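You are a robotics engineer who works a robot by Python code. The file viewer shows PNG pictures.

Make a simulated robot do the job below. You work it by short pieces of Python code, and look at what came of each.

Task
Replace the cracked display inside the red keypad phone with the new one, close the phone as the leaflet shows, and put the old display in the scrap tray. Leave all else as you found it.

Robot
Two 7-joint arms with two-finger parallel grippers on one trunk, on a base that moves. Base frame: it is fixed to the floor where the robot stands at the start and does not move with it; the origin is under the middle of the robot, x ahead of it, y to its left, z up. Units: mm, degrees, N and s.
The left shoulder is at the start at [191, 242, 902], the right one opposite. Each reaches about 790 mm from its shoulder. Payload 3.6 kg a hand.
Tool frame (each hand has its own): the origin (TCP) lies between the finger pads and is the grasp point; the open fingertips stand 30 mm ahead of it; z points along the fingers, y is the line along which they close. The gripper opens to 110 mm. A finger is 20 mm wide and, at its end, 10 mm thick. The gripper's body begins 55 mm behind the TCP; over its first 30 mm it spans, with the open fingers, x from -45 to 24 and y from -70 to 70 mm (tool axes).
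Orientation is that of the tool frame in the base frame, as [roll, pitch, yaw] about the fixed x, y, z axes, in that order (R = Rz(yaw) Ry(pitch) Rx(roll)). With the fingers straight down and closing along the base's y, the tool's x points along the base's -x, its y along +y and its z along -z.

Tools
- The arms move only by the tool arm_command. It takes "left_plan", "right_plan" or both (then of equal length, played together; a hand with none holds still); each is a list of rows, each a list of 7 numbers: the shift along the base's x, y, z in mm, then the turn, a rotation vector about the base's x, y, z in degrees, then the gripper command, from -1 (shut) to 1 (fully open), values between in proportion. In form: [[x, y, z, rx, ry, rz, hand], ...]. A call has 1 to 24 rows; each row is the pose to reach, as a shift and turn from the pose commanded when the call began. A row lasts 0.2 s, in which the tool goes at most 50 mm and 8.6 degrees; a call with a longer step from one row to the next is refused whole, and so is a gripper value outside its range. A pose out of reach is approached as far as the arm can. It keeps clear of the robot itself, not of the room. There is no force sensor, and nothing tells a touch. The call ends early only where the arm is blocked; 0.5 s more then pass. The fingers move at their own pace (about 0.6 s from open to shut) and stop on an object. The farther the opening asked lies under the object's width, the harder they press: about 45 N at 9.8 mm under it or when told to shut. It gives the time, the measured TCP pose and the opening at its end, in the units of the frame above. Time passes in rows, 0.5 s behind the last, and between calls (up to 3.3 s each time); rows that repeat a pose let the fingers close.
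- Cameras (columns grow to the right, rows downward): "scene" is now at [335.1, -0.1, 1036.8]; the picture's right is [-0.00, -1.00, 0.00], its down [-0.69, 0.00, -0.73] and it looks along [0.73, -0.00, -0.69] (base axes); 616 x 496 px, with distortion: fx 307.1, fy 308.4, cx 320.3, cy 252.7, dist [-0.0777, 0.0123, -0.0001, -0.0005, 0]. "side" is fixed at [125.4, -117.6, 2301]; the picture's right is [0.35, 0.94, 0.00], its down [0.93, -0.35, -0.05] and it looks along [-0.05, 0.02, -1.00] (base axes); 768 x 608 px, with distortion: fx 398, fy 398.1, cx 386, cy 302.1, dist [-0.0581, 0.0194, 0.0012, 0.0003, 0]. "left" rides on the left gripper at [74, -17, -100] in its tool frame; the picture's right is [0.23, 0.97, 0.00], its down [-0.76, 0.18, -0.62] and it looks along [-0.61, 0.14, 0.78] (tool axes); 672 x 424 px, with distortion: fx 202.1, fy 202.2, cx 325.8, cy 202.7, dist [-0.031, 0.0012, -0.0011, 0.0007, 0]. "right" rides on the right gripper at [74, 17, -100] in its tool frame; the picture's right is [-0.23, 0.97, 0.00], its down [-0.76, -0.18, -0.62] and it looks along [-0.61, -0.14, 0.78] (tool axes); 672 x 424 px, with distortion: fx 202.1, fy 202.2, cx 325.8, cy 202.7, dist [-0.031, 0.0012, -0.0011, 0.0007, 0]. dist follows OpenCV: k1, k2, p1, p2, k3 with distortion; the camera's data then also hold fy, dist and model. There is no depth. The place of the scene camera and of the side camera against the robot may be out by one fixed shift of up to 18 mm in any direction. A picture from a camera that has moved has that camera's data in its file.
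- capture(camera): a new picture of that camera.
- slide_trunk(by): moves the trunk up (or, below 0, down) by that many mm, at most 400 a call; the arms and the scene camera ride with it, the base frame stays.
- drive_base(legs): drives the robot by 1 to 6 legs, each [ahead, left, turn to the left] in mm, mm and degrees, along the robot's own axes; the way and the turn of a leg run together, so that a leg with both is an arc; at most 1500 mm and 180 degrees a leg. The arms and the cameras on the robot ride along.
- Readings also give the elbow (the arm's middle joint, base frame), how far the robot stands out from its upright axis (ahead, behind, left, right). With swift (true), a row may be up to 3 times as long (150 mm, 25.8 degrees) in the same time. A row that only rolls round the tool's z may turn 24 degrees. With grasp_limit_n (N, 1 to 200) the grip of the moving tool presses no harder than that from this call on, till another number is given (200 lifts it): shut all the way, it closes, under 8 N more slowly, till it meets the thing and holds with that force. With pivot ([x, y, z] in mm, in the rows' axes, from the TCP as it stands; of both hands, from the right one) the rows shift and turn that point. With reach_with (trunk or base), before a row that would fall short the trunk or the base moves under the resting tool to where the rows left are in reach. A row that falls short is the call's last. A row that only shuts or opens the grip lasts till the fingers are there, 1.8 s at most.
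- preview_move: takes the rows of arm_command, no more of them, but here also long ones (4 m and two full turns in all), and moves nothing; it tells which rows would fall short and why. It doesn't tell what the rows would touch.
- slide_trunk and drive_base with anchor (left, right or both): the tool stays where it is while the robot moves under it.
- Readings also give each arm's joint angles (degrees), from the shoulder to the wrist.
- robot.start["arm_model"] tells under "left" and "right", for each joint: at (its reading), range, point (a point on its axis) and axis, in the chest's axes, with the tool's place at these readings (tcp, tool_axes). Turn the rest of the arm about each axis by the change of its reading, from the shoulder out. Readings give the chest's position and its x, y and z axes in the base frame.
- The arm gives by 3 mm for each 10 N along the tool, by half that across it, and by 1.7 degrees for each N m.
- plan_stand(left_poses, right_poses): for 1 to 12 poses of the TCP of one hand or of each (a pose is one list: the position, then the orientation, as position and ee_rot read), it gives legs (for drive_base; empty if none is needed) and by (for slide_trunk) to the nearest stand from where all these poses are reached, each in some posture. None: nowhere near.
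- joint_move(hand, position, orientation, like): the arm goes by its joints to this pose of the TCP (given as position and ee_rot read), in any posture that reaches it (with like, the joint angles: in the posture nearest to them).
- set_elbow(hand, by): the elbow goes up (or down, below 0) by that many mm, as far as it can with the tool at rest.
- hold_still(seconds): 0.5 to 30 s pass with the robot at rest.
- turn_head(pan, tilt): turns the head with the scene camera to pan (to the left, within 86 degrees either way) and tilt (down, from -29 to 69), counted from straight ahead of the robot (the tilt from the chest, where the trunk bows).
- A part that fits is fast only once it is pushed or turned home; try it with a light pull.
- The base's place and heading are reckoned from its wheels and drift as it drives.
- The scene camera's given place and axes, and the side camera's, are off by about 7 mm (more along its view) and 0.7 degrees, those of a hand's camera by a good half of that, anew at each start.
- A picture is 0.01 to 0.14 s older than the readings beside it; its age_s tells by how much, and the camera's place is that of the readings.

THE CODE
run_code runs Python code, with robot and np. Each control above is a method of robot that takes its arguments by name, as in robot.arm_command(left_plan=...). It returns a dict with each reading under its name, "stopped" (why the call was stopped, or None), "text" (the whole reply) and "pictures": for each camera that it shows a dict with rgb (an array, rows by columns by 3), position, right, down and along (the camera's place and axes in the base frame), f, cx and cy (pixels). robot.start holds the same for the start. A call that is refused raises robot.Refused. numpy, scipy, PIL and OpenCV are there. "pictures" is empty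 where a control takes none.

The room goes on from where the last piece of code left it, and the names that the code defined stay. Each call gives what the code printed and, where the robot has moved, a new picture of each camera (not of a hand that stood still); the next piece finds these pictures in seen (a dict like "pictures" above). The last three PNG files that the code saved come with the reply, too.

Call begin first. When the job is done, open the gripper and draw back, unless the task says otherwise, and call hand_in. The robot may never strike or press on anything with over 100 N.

Request:
begin()

```text
The code runs in /workdir/runs/start0.
time_s: 0.0
left_position: [431.4, 107.7, 1050.8]
left_ee_rot: [-180.0, -0.1, -180.0]
left_finger_gap: 110.0
left_joint angles: [168.1, 28.6, -82.8, 98.4, -95.0, 141.7, -153.0]
left_elbow: [374.6, 366.5, 1125.8]
right_position: [365.5, -188.5, 1049.4]
right_ee_rot: [180.0, -0.2, 180.0]
right_finger_gap: 110.1
right_joint angles: [168.3, 43.8, -73.5, 112.0, -98.2, 155.5, -158.1]
right_elbow: [342.3, -435.7, 1093.0]
trunk travel left (down, up): [-25.0, 738.0]
robot x, y, heading: [2.4, -0.4, 0.3]
stands out: [486.0, 270.0, 430.0, 506.0]
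chest position: [174.8, 0.5, 911.3]
chest axes: [[0.8759, 0.0, -0.4824], [0.0, 1.0, 0.0], [0.4824, 0.0, 0.8759]]
head pan, tilt: [0.0, 43.4]
at 0 s; pictures: scene, right, left, side
```

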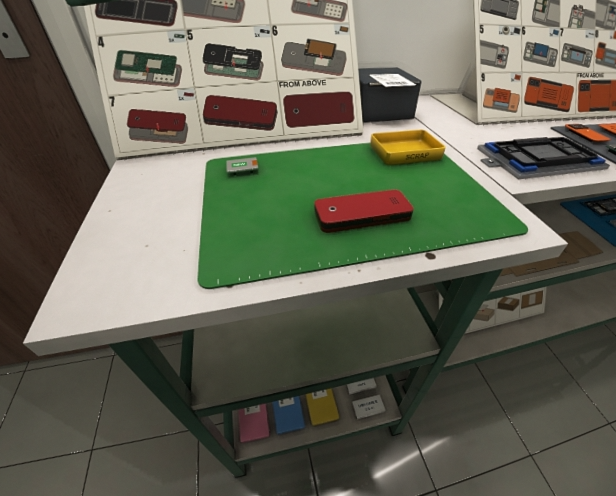

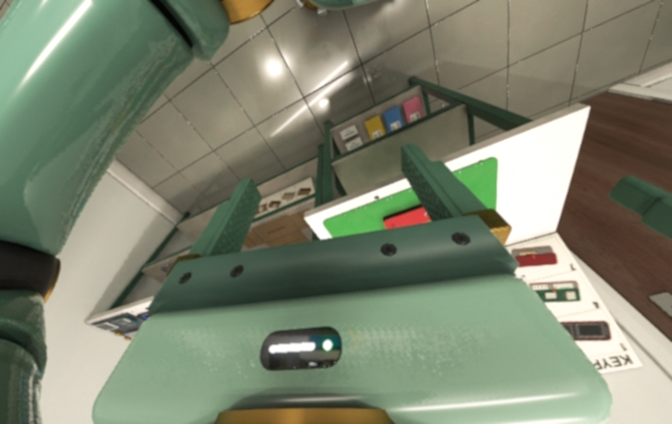

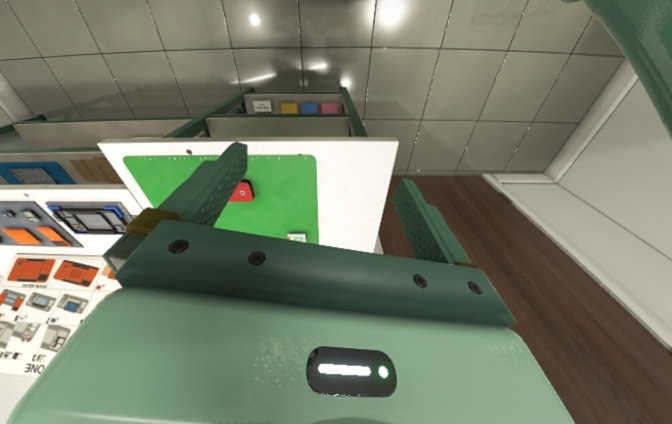

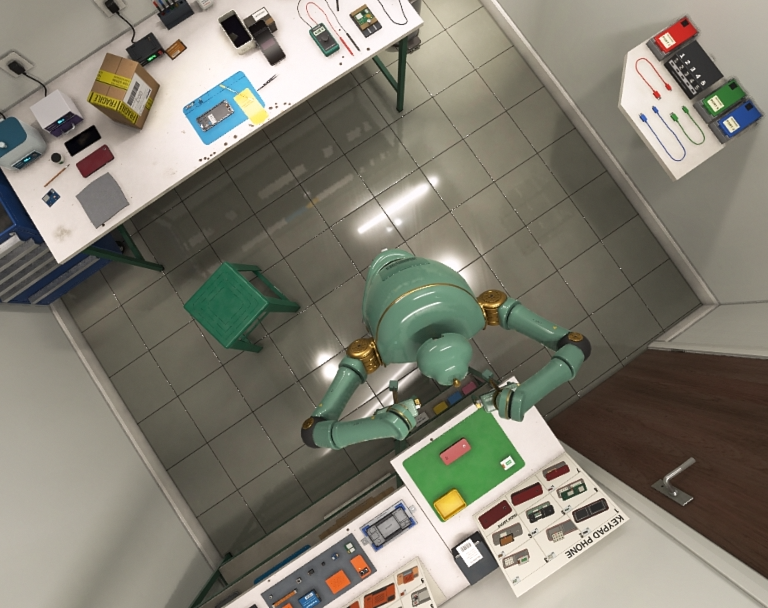

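```python
import cv2, json
from PIL import Image
def show(d):
    for k,v in d.items():
        if k=='pictures':
            for c,p in v.items(): print(c,{a:(b if a!='rgb' else b.shape) for a,b in p.items()})
        elif k!='text': print(k,v)
show(robot.start)
def save(img,name,box=None,s=2):
    if box: img=img[box[1]:box[3],box[0]:box[2]]
    Image.fromarray(cv2.resize(img,None,fx=s,fy=s,interpolation=cv2.INTER_CUBIC)).save(name)
r=robot.turn_head(pan=5,tilt=15)
print(r['text'])
p=robot.capture(camera='scene')['pictures']['scene']
save(p['rgb'],'a.png',None,2.5)
```

```text
stopped None
time_s 0.0
left_position [431.4, 107.7, 1050.8]
left_ee_rot [-180.0, -0.1, -180.0]
left_finger_gap 110.0
left_joint angles [168.1, 28.6, -82.8, 98.4, -95.0, 141.7, -153.0]
left_elbow [374.6, 366.5, 1125.8]
right_position [365.5, -188.5, 1049.4]
right_ee_rot [180.0, -0.2, 180.0]
right_finger_gap 110.1
right_joint angles [168.3, 43.8, -73.5, 112.0, -98.2, 155.5, -158.1]
right_elbow [342.3, -435.7, 1093.0]
trunk travel left (down, up) [-25.0, 738.0]
robot x, y, heading [2.4, -0.4, 0.3]
stands out [486.0, 270.0, 430.0, 506.0]
chest position [174.8, 0.5, 911.3]
chest axes [[0.8759, 0.0, -0.4824], [0.0, 1.0, 0.0], [0.4824, 0.0, 0.8759]]
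head pan, tilt [0.0, 43.4]
scene {'position': array([ 3.3510e+02, -1.0000e-01,  1.0368e+03]), 'right': array([-4.e-04, -1.e+00,  0.e+00]), 'down': array([-6.878e-01,  3.000e-04, -7.259e-01]), 'along': array([ 7.259e-01, -3.000e-04, -6.878e-01]), 'f': 307.1, 'cx': 320.3, 'cy': 252.7, 'fy': 308.4, 'dist': array([-0.0777,  0.0123, -0.0001, -0.0005,  0.    ]), 'model': 'radial', 'age_s': 0.044, 'rgb': (496, 616, 3)}
right {'position': array([ 292.5, -171.6, 1150.8]), 'right': array([ 0.227 ,  0.9739, -0.    ]), 'down': array([ 0.7617, -0.1776,  0.6231]), 'along': array([ 0.6068, -0.1415, -0.7821]), 'f': 202.1, 'cx': 325.8, 'cy': 202.7, 'fy': 202.2, 'dist': array([-0.031 ,  0.0012, -0.0011,  0.0007,  0.    ]), 'model': 'radial', 'age_s': 0.05, 'rgb': (424, 672, 3)}
left {'position': array([ 357.7,   90.3, 1151.7]), 'right': array([-0.2296,  0.9733, -0.0012]), 'down': array([0.762 , 0.1805, 0.622 ]), 'along': array([ 0.6056,  0.1419, -0.7831]), 'f': 202.1, 'cx': 325.8, 'cy': 202.7, 'fy': 202.2, 'dist': array([-0.031 ,  0.0012, -0.0011,  0.0007,  0.    ]), 'model': 'radial', 'age_s': 0.029, 'rgb': (424, 672, 3)}
side {'position': array([ 125.4, -117.6, 2301. ]), 'right': array([0.3521, 0.936 , 0.    ]), 'down': array([ 0.9346, -0.3516, -0.0534]), 'along': array([-0.05  ,  0.0188, -0.9986]), 'f': 398.0, 'cx': 386.0, 'cy': 302.1, 'fy': 398.1, 'dist': array([-0.0581,  0.0194,  0.0012,  0.0003,  0.    ]), 'model': 'radial', 'age_s': 0.078, 'rgb': (608, 768, 3)}
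arm_model {'left': {'at': [168.07, 28.62, -82.79, 98.43, -95.02, 141.75, -153.0], 'range': [[-66.0, 170.0], [-23.0, 147.0], [-147.0, 147.0], [2.0, 144.0], [-164.0, 164.0], [-164.0, 164.0], [-172.0, 172.0]], 'point': [[19.2, 173.7, 0.0], [19.2, 241.7, 0.0], [36.1, 286.6, 80.4], [74.9, 365.8, 282.3], [75.3, 290.1, 342.3], [65.3, 107.6, 412.8], [91.8, 107.5, 364.6]], 'axis': [[0.0, -1.0, 0.0], [-0.9785, 0.0, 0.206], [-0.1809, -0.4791, -0.8589], [0.9832, -0.1102, -0.1456], [0.0512, 0.9316, -0.3598], [0.1022, 0.7731, 0.6261], [-0.4822, 0.0013, 0.8761]], 'slides': [False, False, False, False, False, False, False], 'tcp': [156.9, 107.4, 246.3], 'tool_axes': [[-0.8761, -0.0022, -0.4822], [-0.0013, 1.0, -0.0022], [0.4822, -0.0013, -0.8761]]}, 'right': {'at': [168.34, 43.76, -73.55, 112.02, -98.17, 155.52, -158.06], 'range': [[-66.0, 170.0], [-23.0, 147.0], [-147.0, 147.0], [2.0, 144.0], [-164.0, 164.0], [-164.0, 164.0], [-172.0, 172.0]], 'point': [[19.2, -173.6, 0.0], [19.2, -241.7, 0.0], [32.8, -306.4, 66.2], [60.4, -437.2, 241.4], [45.4, -365.3, 304.2], [8.6, -188.7, 380.5], [35.1, -188.7, 332.3]], 'axis': [[0.0, -1.0, 0.0], [0.9795, 0.0, -0.2013], [0.1454, -0.6916, 0.7075], [-0.9789, -0.2045, 0.0012], [-0.1879, 0.9015, 0.3899], [-0.0428, 0.803, -0.5945], [0.4819, -0.0001, -0.8762]], 'slides': [False, False, False, False, False, False, False], 'tcp': [100.2, -188.7, 214.0], 'tool_axes': [[-0.8762, -0.0005, -0.4819], [-0.0004, 1.0, -0.0003], [0.4819, -0.0001, -0.8762]]}}
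time_s: 1.3
left_position: [431.2, 107.6, 1051.2]
left_ee_rot: [-180.0, -0.1, -180.0]
left_finger_gap: 110.0
left_joint angles: [168.1, 28.6, -82.8, 98.3, -95.0, 141.8, -153.1]
left_elbow: [374.6, 366.5, 1125.8]
right_position: [365.3, -188.6, 1049.8]
right_ee_rot: [180.0, -0.2, 180.0]
right_finger_gap: 110.1
right_joint angles: [168.4, 43.7, -73.6, 111.9, -98.2, 155.6, -158.2]
right_elbow: [342.3, -435.7, 1093.0]
trunk travel left (down, up): [-25.0, 738.0]
robot x, y, heading: [2.4, -0.4, 0.3]
stands out: [486.0, 270.0, 430.0, 506.0]
chest position: [174.8, 0.5, 911.3]
chest axes: [[0.8759, 0.0, -0.4824], [0.0, 1.0, 0.0], [0.4824, 0.0, 0.8759]]
head pan, tilt: [5.0, 15.0]
at 1 s; pictures: scene, side, a.png
```

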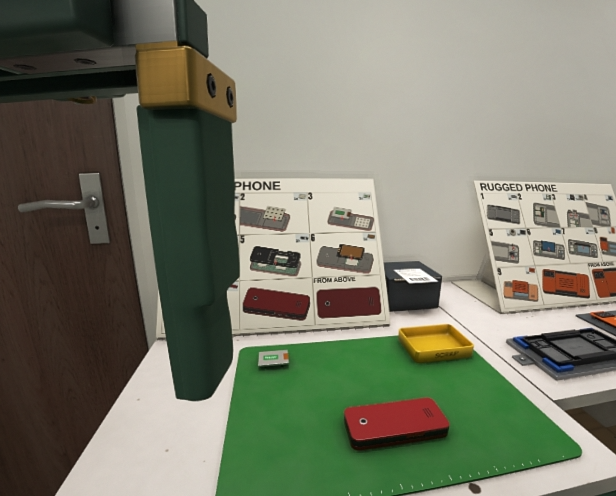

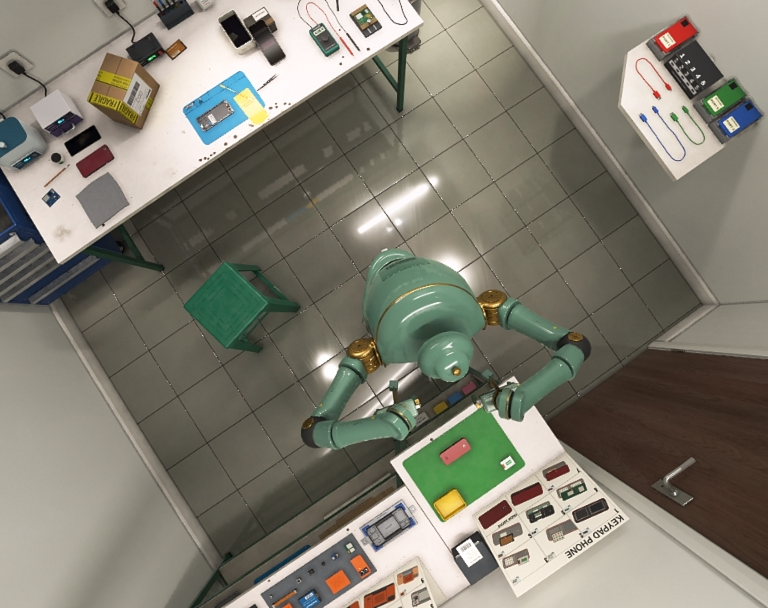

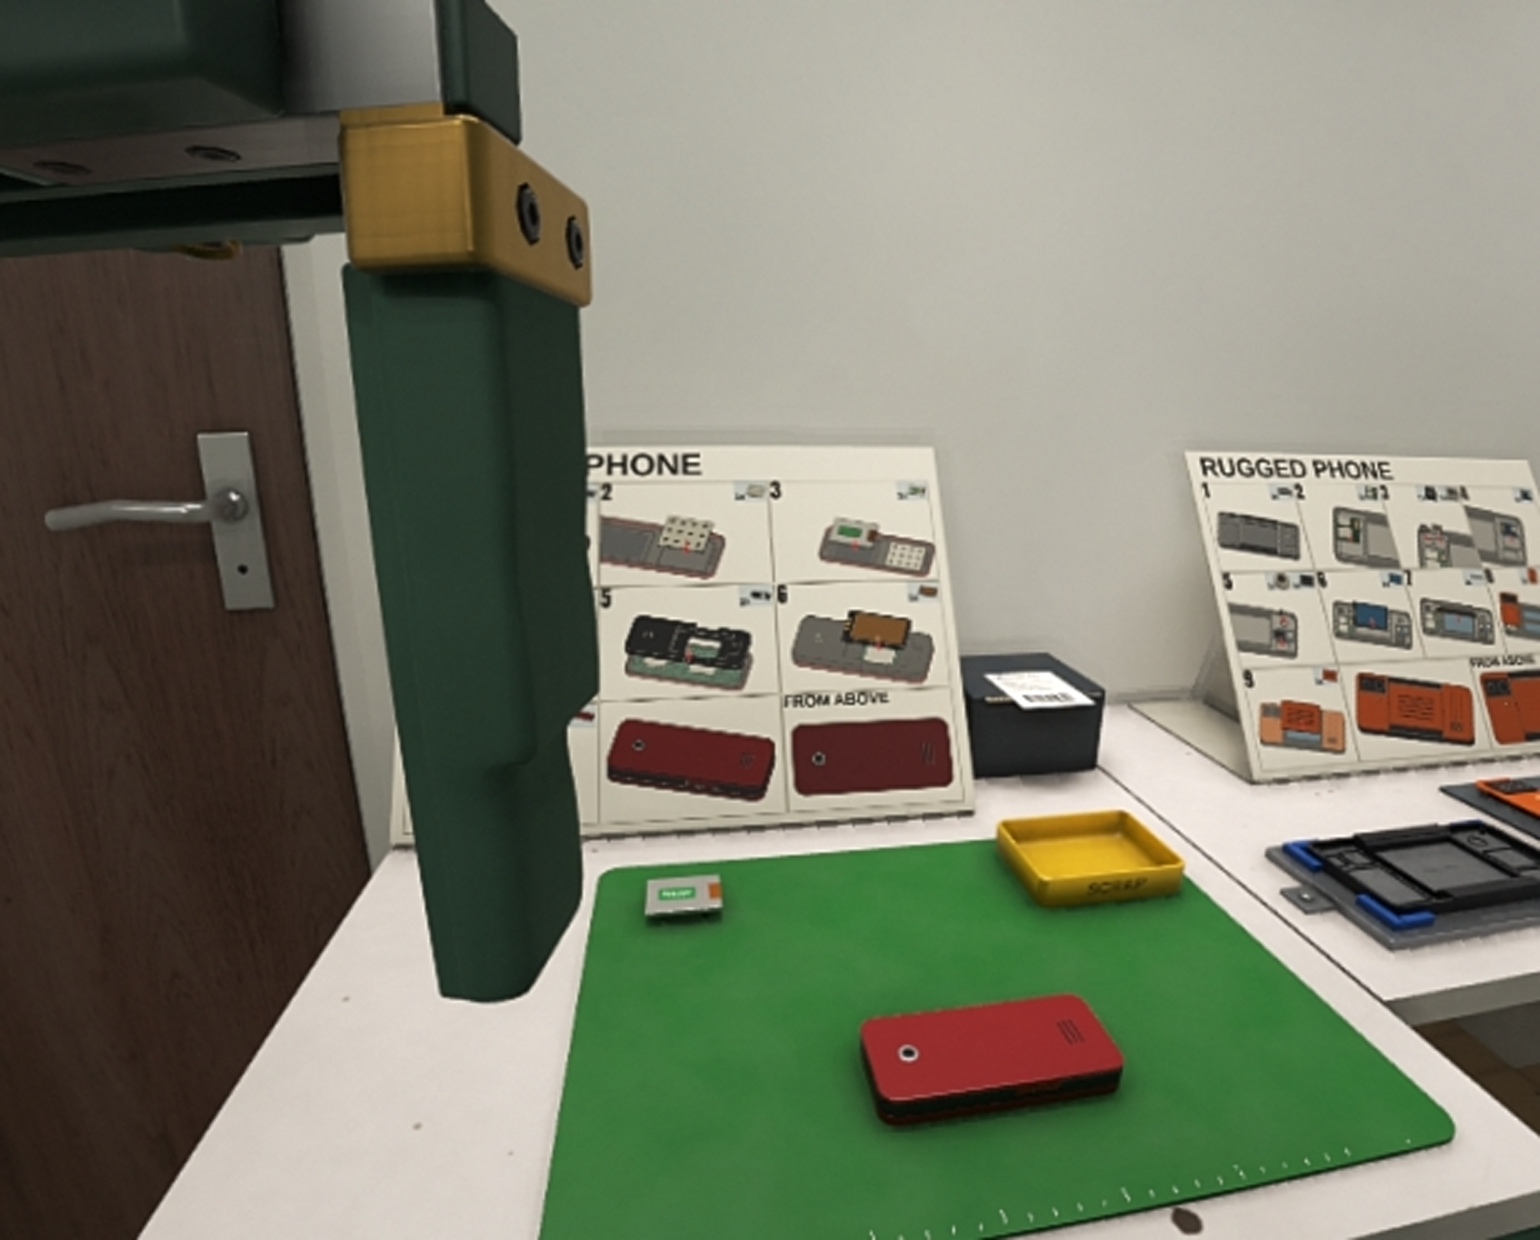

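```python
from scipy.spatial.transform import Rotation as Rot
np.set_printoptions(precision=2,suppress=True,linewidth=150)
def K(p): return np.array([[p['f'],0,p['cx']],[0,p.get('fy',p['f']),p['cy']],[0,0,1.]])
def CR(p):
    R=np.stack([p['right'],p['down'],p['along']],1).astype(float)
    u,s,vt=np.linalg.svd(R); return u@vt
def ray(p,uv):
    n=cv2.undistortPointsIter(np.array([[uv]],float),K(p),np.array(p['dist'],float),None,None,(3,50,1e-9))[0,0]
    d=CR(p)@np.array([n[0],n[1],1]); return np.array(p['position'],float),d/np.linalg.norm(d)
def proj(p,X):
    X=np.atleast_2d(np.array(X,float)); c=(X-p['position'])@CR(p)
    return cv2.projectPoints(c,np.zeros(3),np.zeros(3),K(p),np.array(p['dist'],float))[0][:,0]
def onz(p,uv,z):
    o,d=ray(p,uv); return o+d*(z-o[2])/d[2]
def tri(*obs):
    A=np.zeros((3,3));b=np.zeros(3)
    for p,uv in obs:
        o,d=ray(p,uv);M=np.eye(3)-np.outer(d,d);A+=M;b+=M@o
    X=np.linalg.solve(A,b)
    return X,[float(np.round(np.linalg.norm(proj(p,X)[0]-uv),1)) for p,uv in obs]
S=robot.start['pictures']
print(tri((S['scene'],(332,209)),(S['side'],(464.5,445)),(S['left'],(242,193))))
print('new',tri((S['scene'],(240,165)),(S['side'],(507,462))))
print('tablecorner',tri((S['scene'],(24,343)),(S['left'],(398,140)),(S['right'],(588,104))))
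print('tablecorner2',tri((S['scene'],(567,244)),(S['left'],(99,142)),(S['side'],(391,461))))
print('leaflet br',tri((S['scene'],(362,134)),(S['side'],(473,516))))
print('leaflet tr',tri((p,(373,179)),(S['side'],(517,595))))
print('tray',tri((S['scene'],(407,141)),(S['side'],(450,504))))
```

```text
(array([637.36, -13.56, 822.08]), [0.6, 3.3, 5.7])
new (array([763.86, 121.86, 814.52]), [0.4, 0.1])
tablecorner (array([458.28, 243.57, 808.53]), [13.9, 0.3, 8.8])
tablecorner2 (array([ 593.99, -285.01,  808.58]), [5.8, 5.9, 4.2])
leaflet br (array([907.36, -73.2 , 805.12]), [3.4, 1.7])
leaflet tr (array([1040.83,  -39.83, 1074.99]), [2.1, 1.5])
tray (array([ 822.43, -136.82,  829.37]), [3.8, 1.7])
at 1 s; pictures: none, as the robot has not moved
```

```python
ST={}
def upd(r):
    for k,v in r.items():
        if k not in('text','pictures'): ST[k]=v
    return r
upd(r)
GR={'left':1.0,'right':1.0}
def pose(h):
    return np.array(ST[h+'_position'],float),Rot.from_euler('xyz',ST[h+'_ee_rot'],degrees=True)
def gcmd(gap): return float(np.clip(gap/55.-1,-1,1))
def rows_to(h,P=None,R=None,g=None,step=40,astep=7.5,n=None):
    p0,R0=pose(h)
    d=np.zeros(3) if P is None else np.array(P,float)-p0
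    rv=np.zeros(3) if R is None else (R*R0.inv()).as_rotvec(degrees=True)
    if n is None: n=int(max(1,np.ceil(np.linalg.norm(d)/step),np.ceil(np.linalg.norm(rv)/astep)))
    g=GR[h] if g is None else g
    return [list(d*(i+1)/n)+list(rv*(i+1)/n)+[g] for i in range(n)]
def brief(h=None):
    for hh in ([h] if h else ['left','right']):
        print(hh,ST[hh+'_position'],ST[hh+'_ee_rot'],'gap',ST[hh+'_finger_gap'],'J',ST[hh+'_joint angles'],'elb',ST[hh+'_elbow'],'t',ST['time_s'])
def cmd(h,rows,**kw):
    r=upd(robot.arm_command(**{h+'_plan':[[float(x) for x in row] for row in rows]},**kw))
    GR[h]=rows[-1][6]
    if r['stopped']: print('STOPPED',r['stopped'])
    return r
def goto(h,P=None,R=None,g=None,step=40,astep=7.5,**kw):
    while True:
        rows=rows_to(h,P,R,g,step,astep)
        r=cmd(h,rows[:24],**kw)
        if len(rows)<=24 or r['stopped']: return r
def prev(h,P,R):
    r=robot.preview_move(**{h+'_plan':[[float(x) for x in row] for row in rows_to(h,P,R,step=100,astep=20)]}); print(r['text'][:900])
RD=Rot.from_euler('xyz',[180,0,180],degrees=True)
def Rz(a): return Rot.from_euler('z',a,degrees=True)
def Ry(a): return Rot.from_euler('y',a,degrees=True)
def Rx(a): return Rot.from_euler('x',a,degrees=True)
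def cap(c): return robot.capture(camera=c)['pictures'][c]
print(onz(S['scene'],(118,158),805),onz(S['scene'],(362,134),805))
for uv in [(199,287),(528,233),(206,159)]: print(onz(S['scene'],uv,807))
for uv in [(315,201),(400,190),(413,210),(321,223)]: print(onz(S['scene'],uv,826))
prev('left',[800,130,1020],Rz(10)*Ry(-45)*RD)
```

```text
[816.31 348.46 805.  ] [904.39 -79.17 805.  ]
[528.77 119.25 807.  ]
[ 612.11 -252.4   807.  ]
[800.65 187.51 807.  ]
[648.57   6.21 826.  ]
[ 674.16 -102.66  826.  ]
[ 630.54 -109.72  826.  ]
[605.38  -0.99 826.  ]
every row is in reach
at 1 s; pictures: scene, side
```

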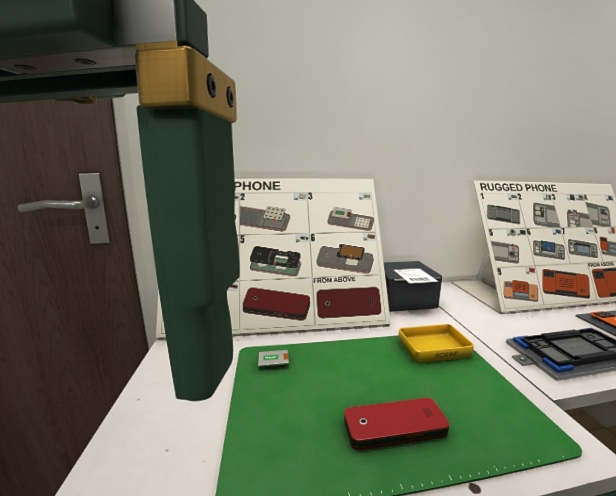

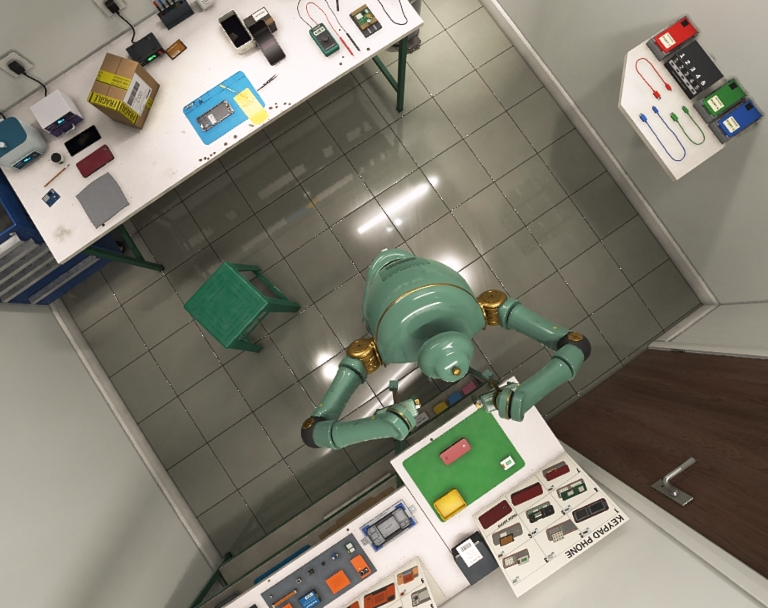

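```python
r=goto('left',[810,150,1030],Rz(5)*Ry(-45)*RD); brief('left')
p=cap('left'); save(p['rgb'][::-1,::-1],'a.png',None,2.5)
```

```text
left [810.2, 148.3, 1027.0] [-179.8, 44.7, -174.7] gap 110.0 J [149.8, 15.3, -94.8, 54.5, -126.7, 92.9, -162.8] elb [460.8, 294.5, 1053.7] t 3.9
at 4 s; pictures: scene, left, side, a.png
```

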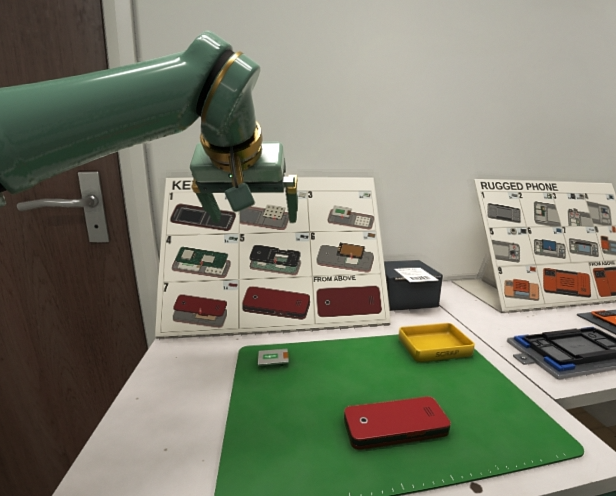

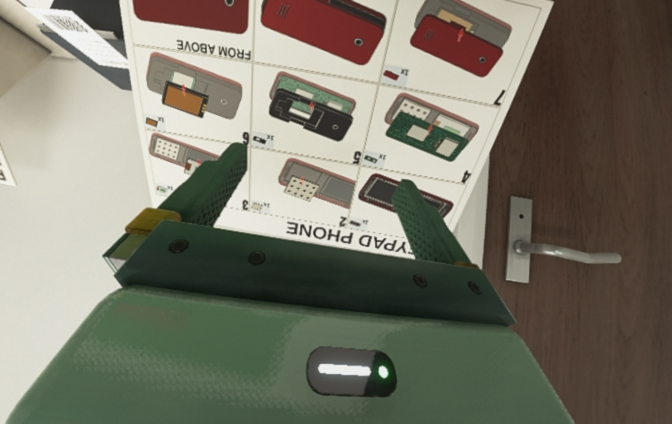

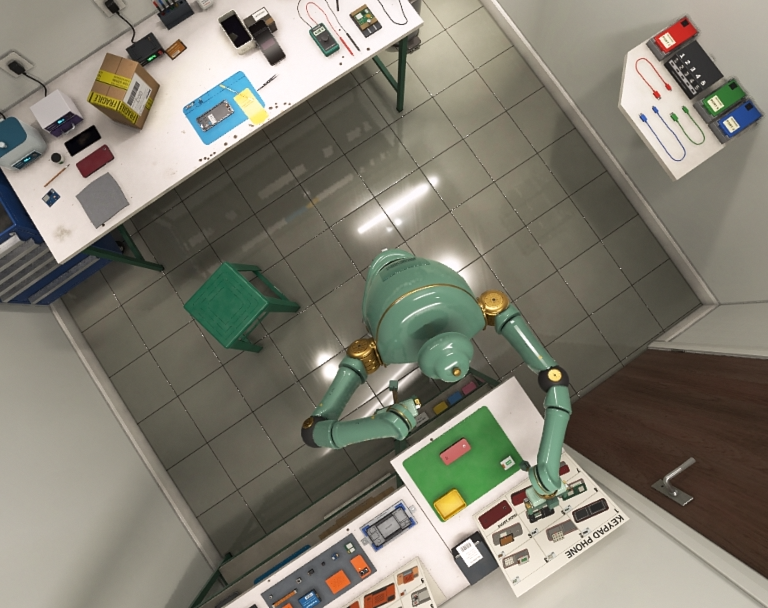

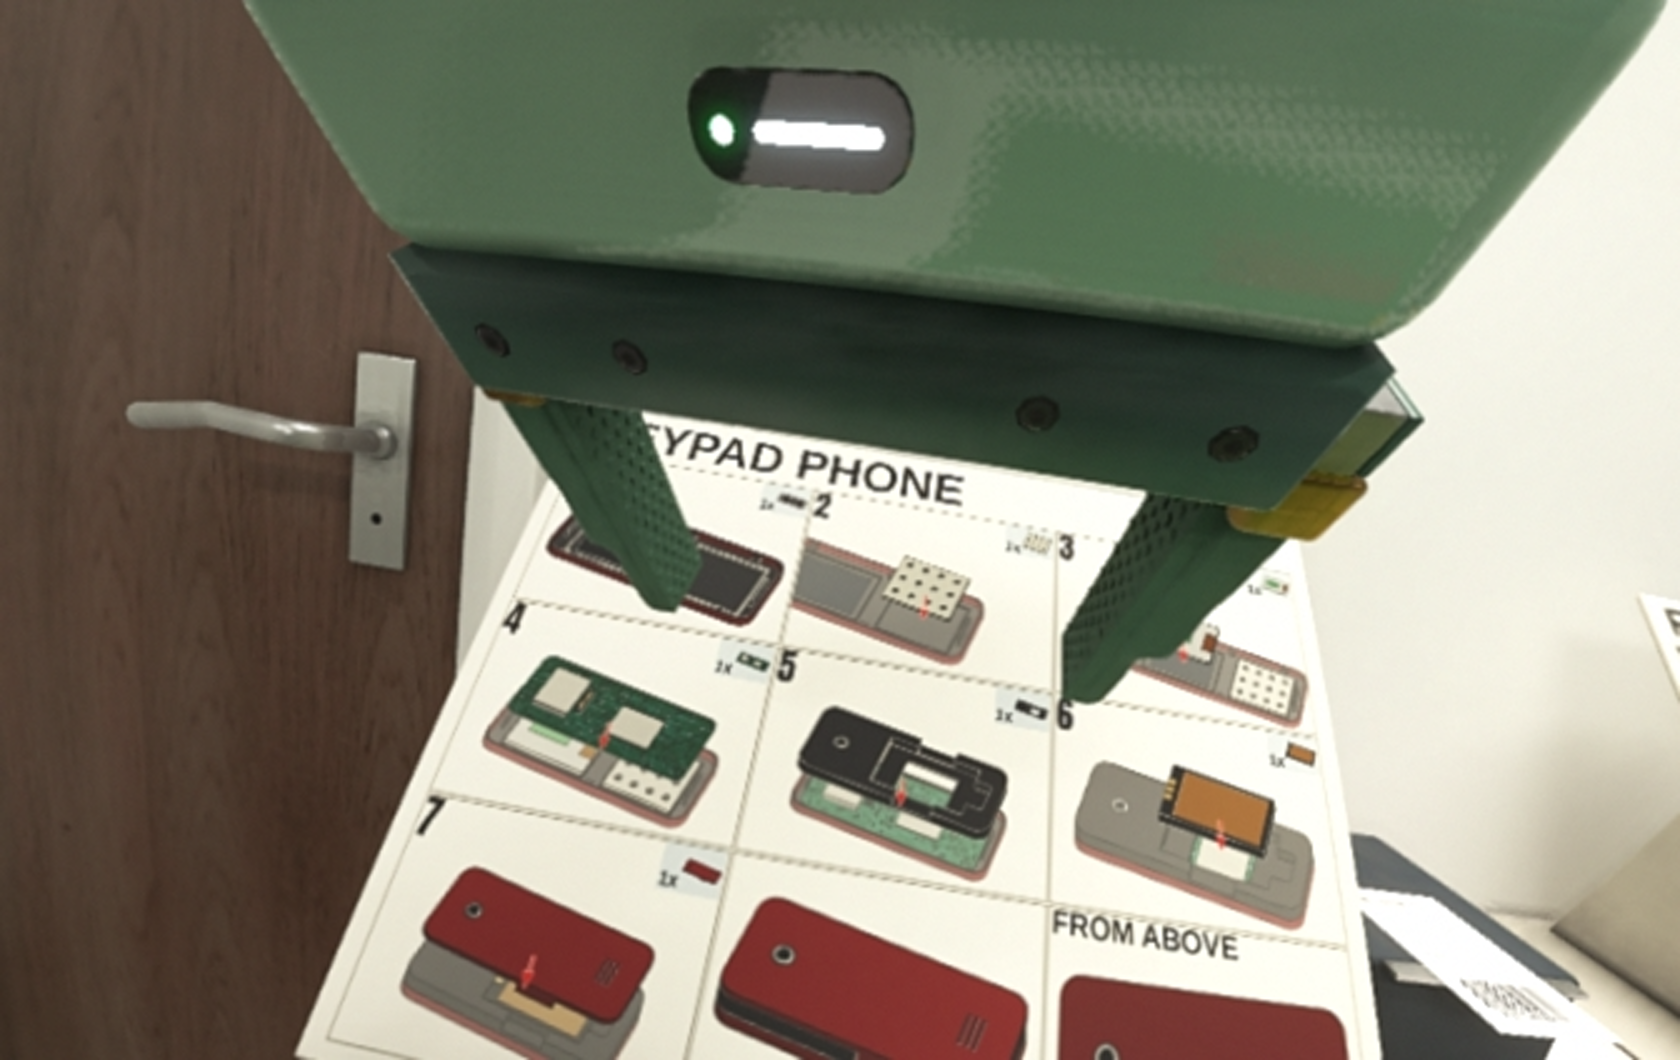

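```python
def rect(p,O,e1,e2,w,h,s):
    # O top-left, e1 right, e2 down, w,h mm, s px/mm
    uu,vv=np.meshgrid((np.arange(int(w*s))+.5)/s,(np.arange(int(h*s))+.5)/s)
    X=np.array(O)+uu[...,None]*np.array(e1)+vv[...,None]*np.array(e2)
    c=(X-p['position'])@CR(p); x=c[...,0]/c[...,2];y=c[...,1]/c[...,2];r2=x*x+y*y
    k1,k2,p1,p2,k3=p['dist']; f=1+k1*r2+k2*r2*r2
    xd=x*f+2*p1*x*y+p2*(r2+2*x*x); yd=y*f+p1*(r2+2*y*y)+2*p2*x*y
    mx=(p['f']*xd+p['cx']).astype('f4');my=(p['fy']*yd+p['cy']).astype('f4')
    mx[c[...,2]<=0]=-10
    return cv2.remap(p['rgb'],mx,my,cv2.INTER_CUBIC)
B0=np.array([816,348,805.]);e1=np.array([88,-427,0.]);e1/=np.linalg.norm(e1)
e2=np.array([134,33,270.]);e2-=e1*(e1@e2);e2/=np.linalg.norm(e2);nn=np.cross(e1,e2);print(nn)
Rl=Rz(11.6)*Ry(-58)*RD
ims=[]
def panel(u,v):
    C=B0+e1*u+e2*v
    P=C+nn*75+e2*45
    goto('left',P,Rl); p=cap('left'); print(P,ST['left_position'],ST['left_ee_rot'])
    return rect(p,C-e1*85+e2*60,e1,-e2,170,120,4)
for u,v in [(218,225),(356,225),(356,135),(218,135),(80,135),(80,225)]:
    ims.append(panel(u,v))
Image.fromarray(np.vstack([np.hstack([ims[5],ims[0]]),np.hstack([ims[1],ims[4]]),np.hstack([ims[3],ims[2]])])).save('a.png')
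```

```text
[-0.87 -0.18  0.45]
[ 914.87  145.79 1079.57] [866.1, 145.7, 1052.4] [-179.9, 51.9, -171.7]
[ 942.72   10.63 1079.57] [863.9, 146.4, 1053.7] [180.0, 52.0, -171.8]
[902.63   2.37 999.42] [866.9, 126.7, 1048.1] [-180.0, 52.9, -171.1]
[874.77 137.53 999.42] [874.6, 137.0, 999.6] [179.8, 57.9, -169.0]
[846.92 272.69 999.42] [845.2, 272.5, 998.9] [180.0, 58.3, -168.3]
[ 887.01  280.95 1079.57] [883.5, 278.9, 1073.5] [-180.0, 57.9, -167.9]
at 12 s; pictures: scene, left, side, a.png
```

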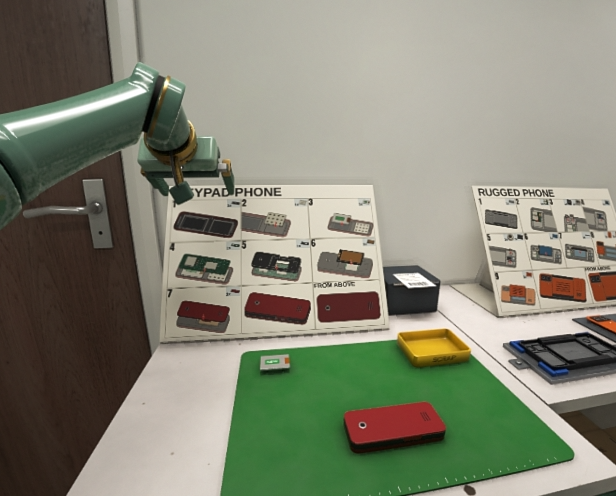

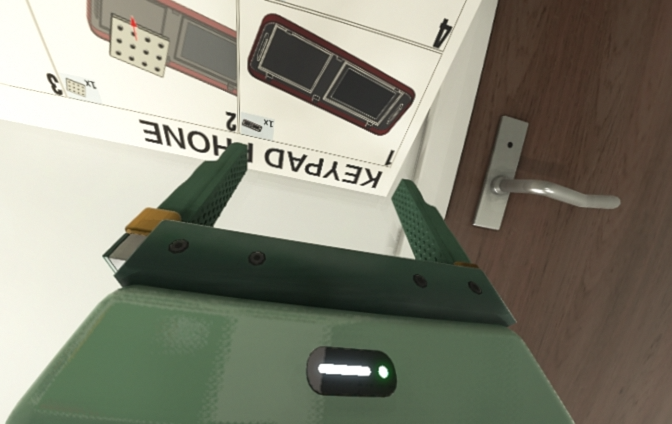

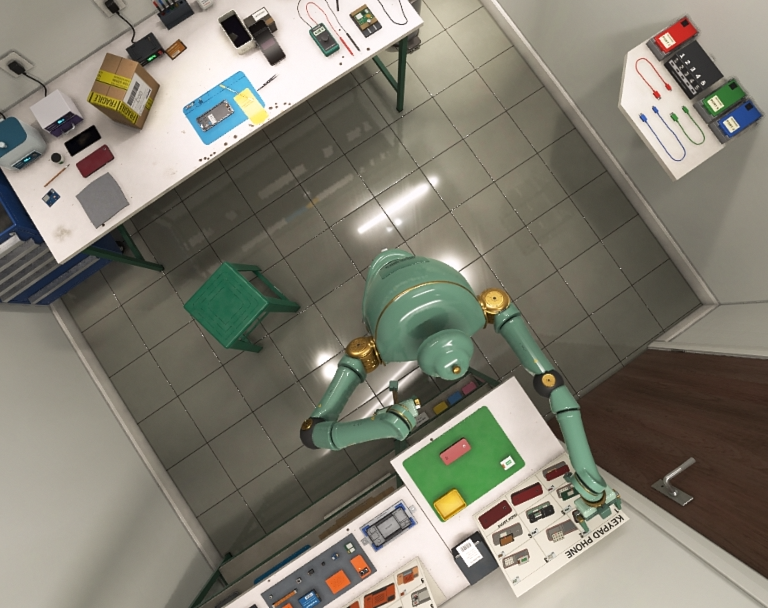

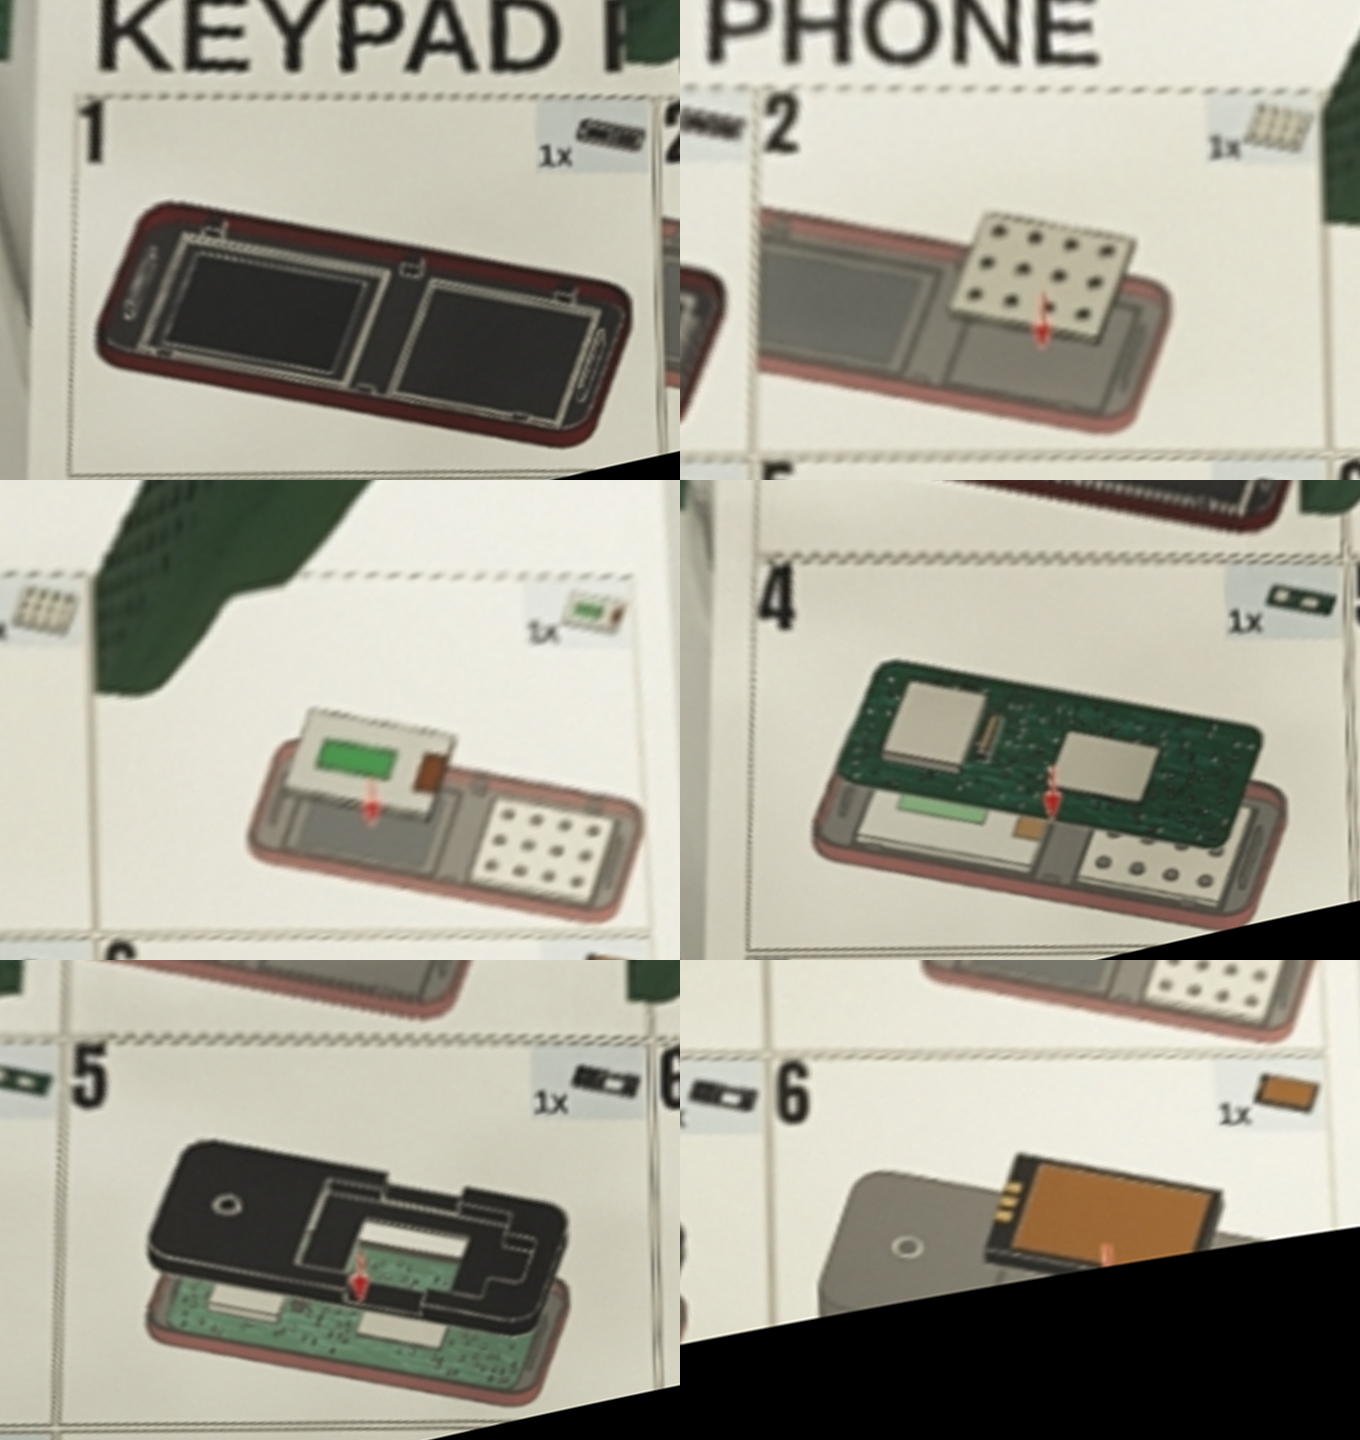

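```python
ims2=[]
def panel2(u,v,back=90):
    C=B0+e1*u+e2*v
    P=C+nn*back+e2*70
    goto('left',P,Rl); p=cap('left'); print(P,ST['left_position'],ST['left_ee_rot'])
    return rect(p,C-e1*85+e2*60,e1,-e2,170,120,4)
for u,v in [(80,50),(218,50),(340,50),(340,125)]:
    ims2.append(panel2(u,v))
Image.fromarray(np.vstack([np.hstack([ims2[3],ims2[0]]),np.hstack([ims2[1],ims2[2]])])).save('a.png')
```

```text
[807.11 264.49 952.8 ] [808.9, 267.0, 954.2] [179.9, 58.2, -168.9]
[834.96 129.33 952.8 ] [834.4, 129.1, 948.2] [179.8, 57.8, -168.1]
[859.59   9.84 952.8 ] [858.8, 11.0, 952.1] [180.0, 58.0, -168.4]
[ 893.     16.72 1019.6 ] [864.4, 12.3, 969.5] [-179.8, 58.0, -168.6]
at 17 s; pictures: scene, left, side, a.png
```

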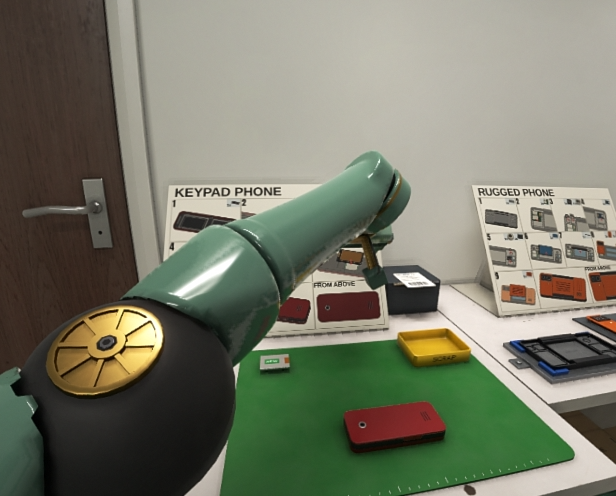

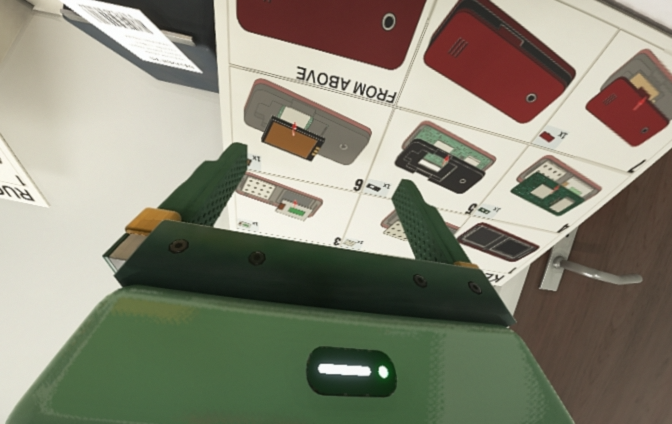

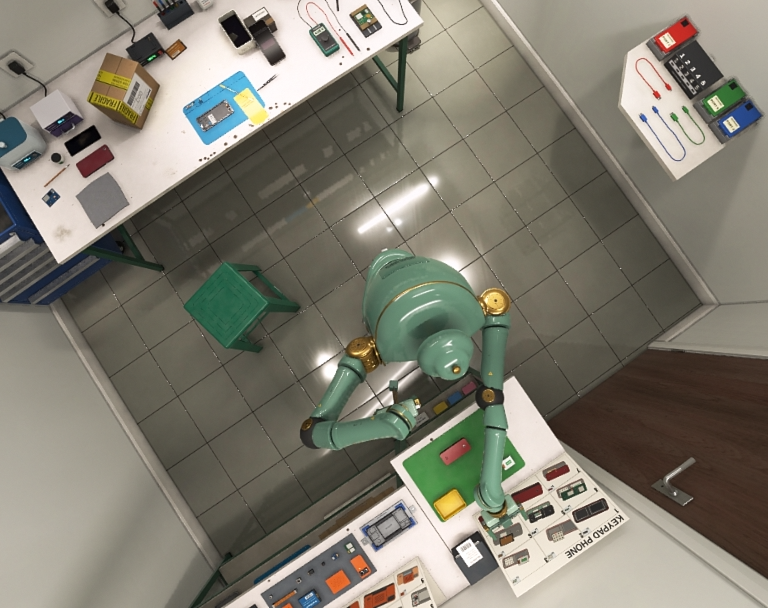

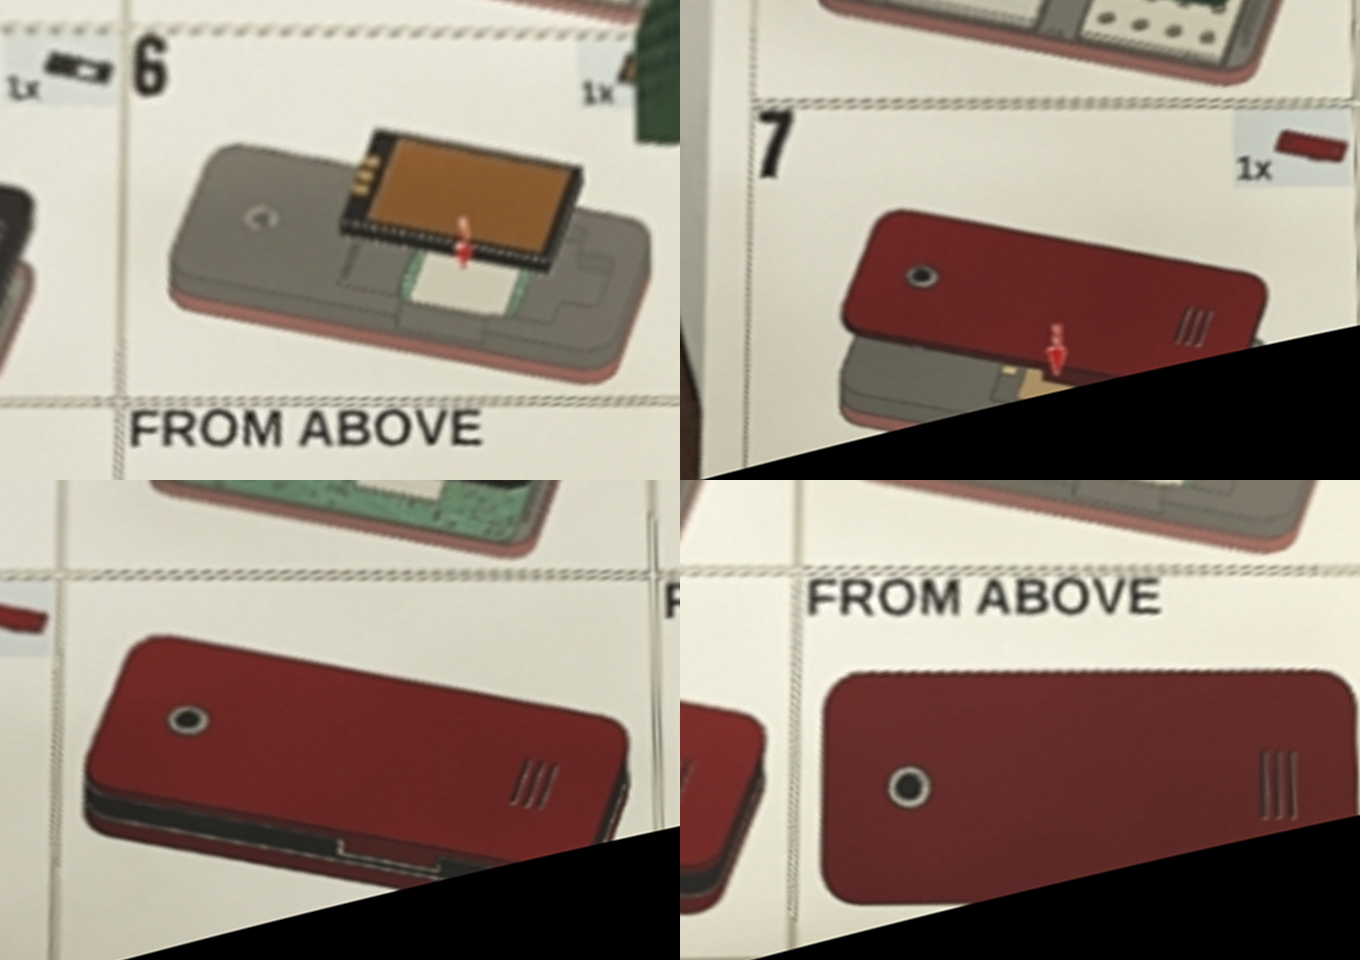

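```python
goto('left',[700,80,1000],Rz(11.6)*Ry(-25)*RD)
goto('left',[670,-30,900],Rz(13)*RD); brief()
upd(robot.turn_head(pan=0,tilt=35))
p=cap('left'); save(p['rgb'][::-1,::-1],'a.png',None,2.5)
```

```text
left [672.0, -32.0, 898.9] [179.6, -0.4, -167.3] gap 110.0 J [144.6, -10.2, -106.8, 38.9, -99.0, 121.5, -161.7] elb [460.6, 158.6, 1037.3] t 20.2
right [366.7, -189.0, 1050.2] [180.0, -0.2, 180.0] gap 110.1 J [166.3, 44.1, -73.1, 113.1, -97.9, 154.2, -156.8] elb [343.7, -438.7, 1095.9] t 20.2
at 21 s; pictures: scene, left, side, a.png
```

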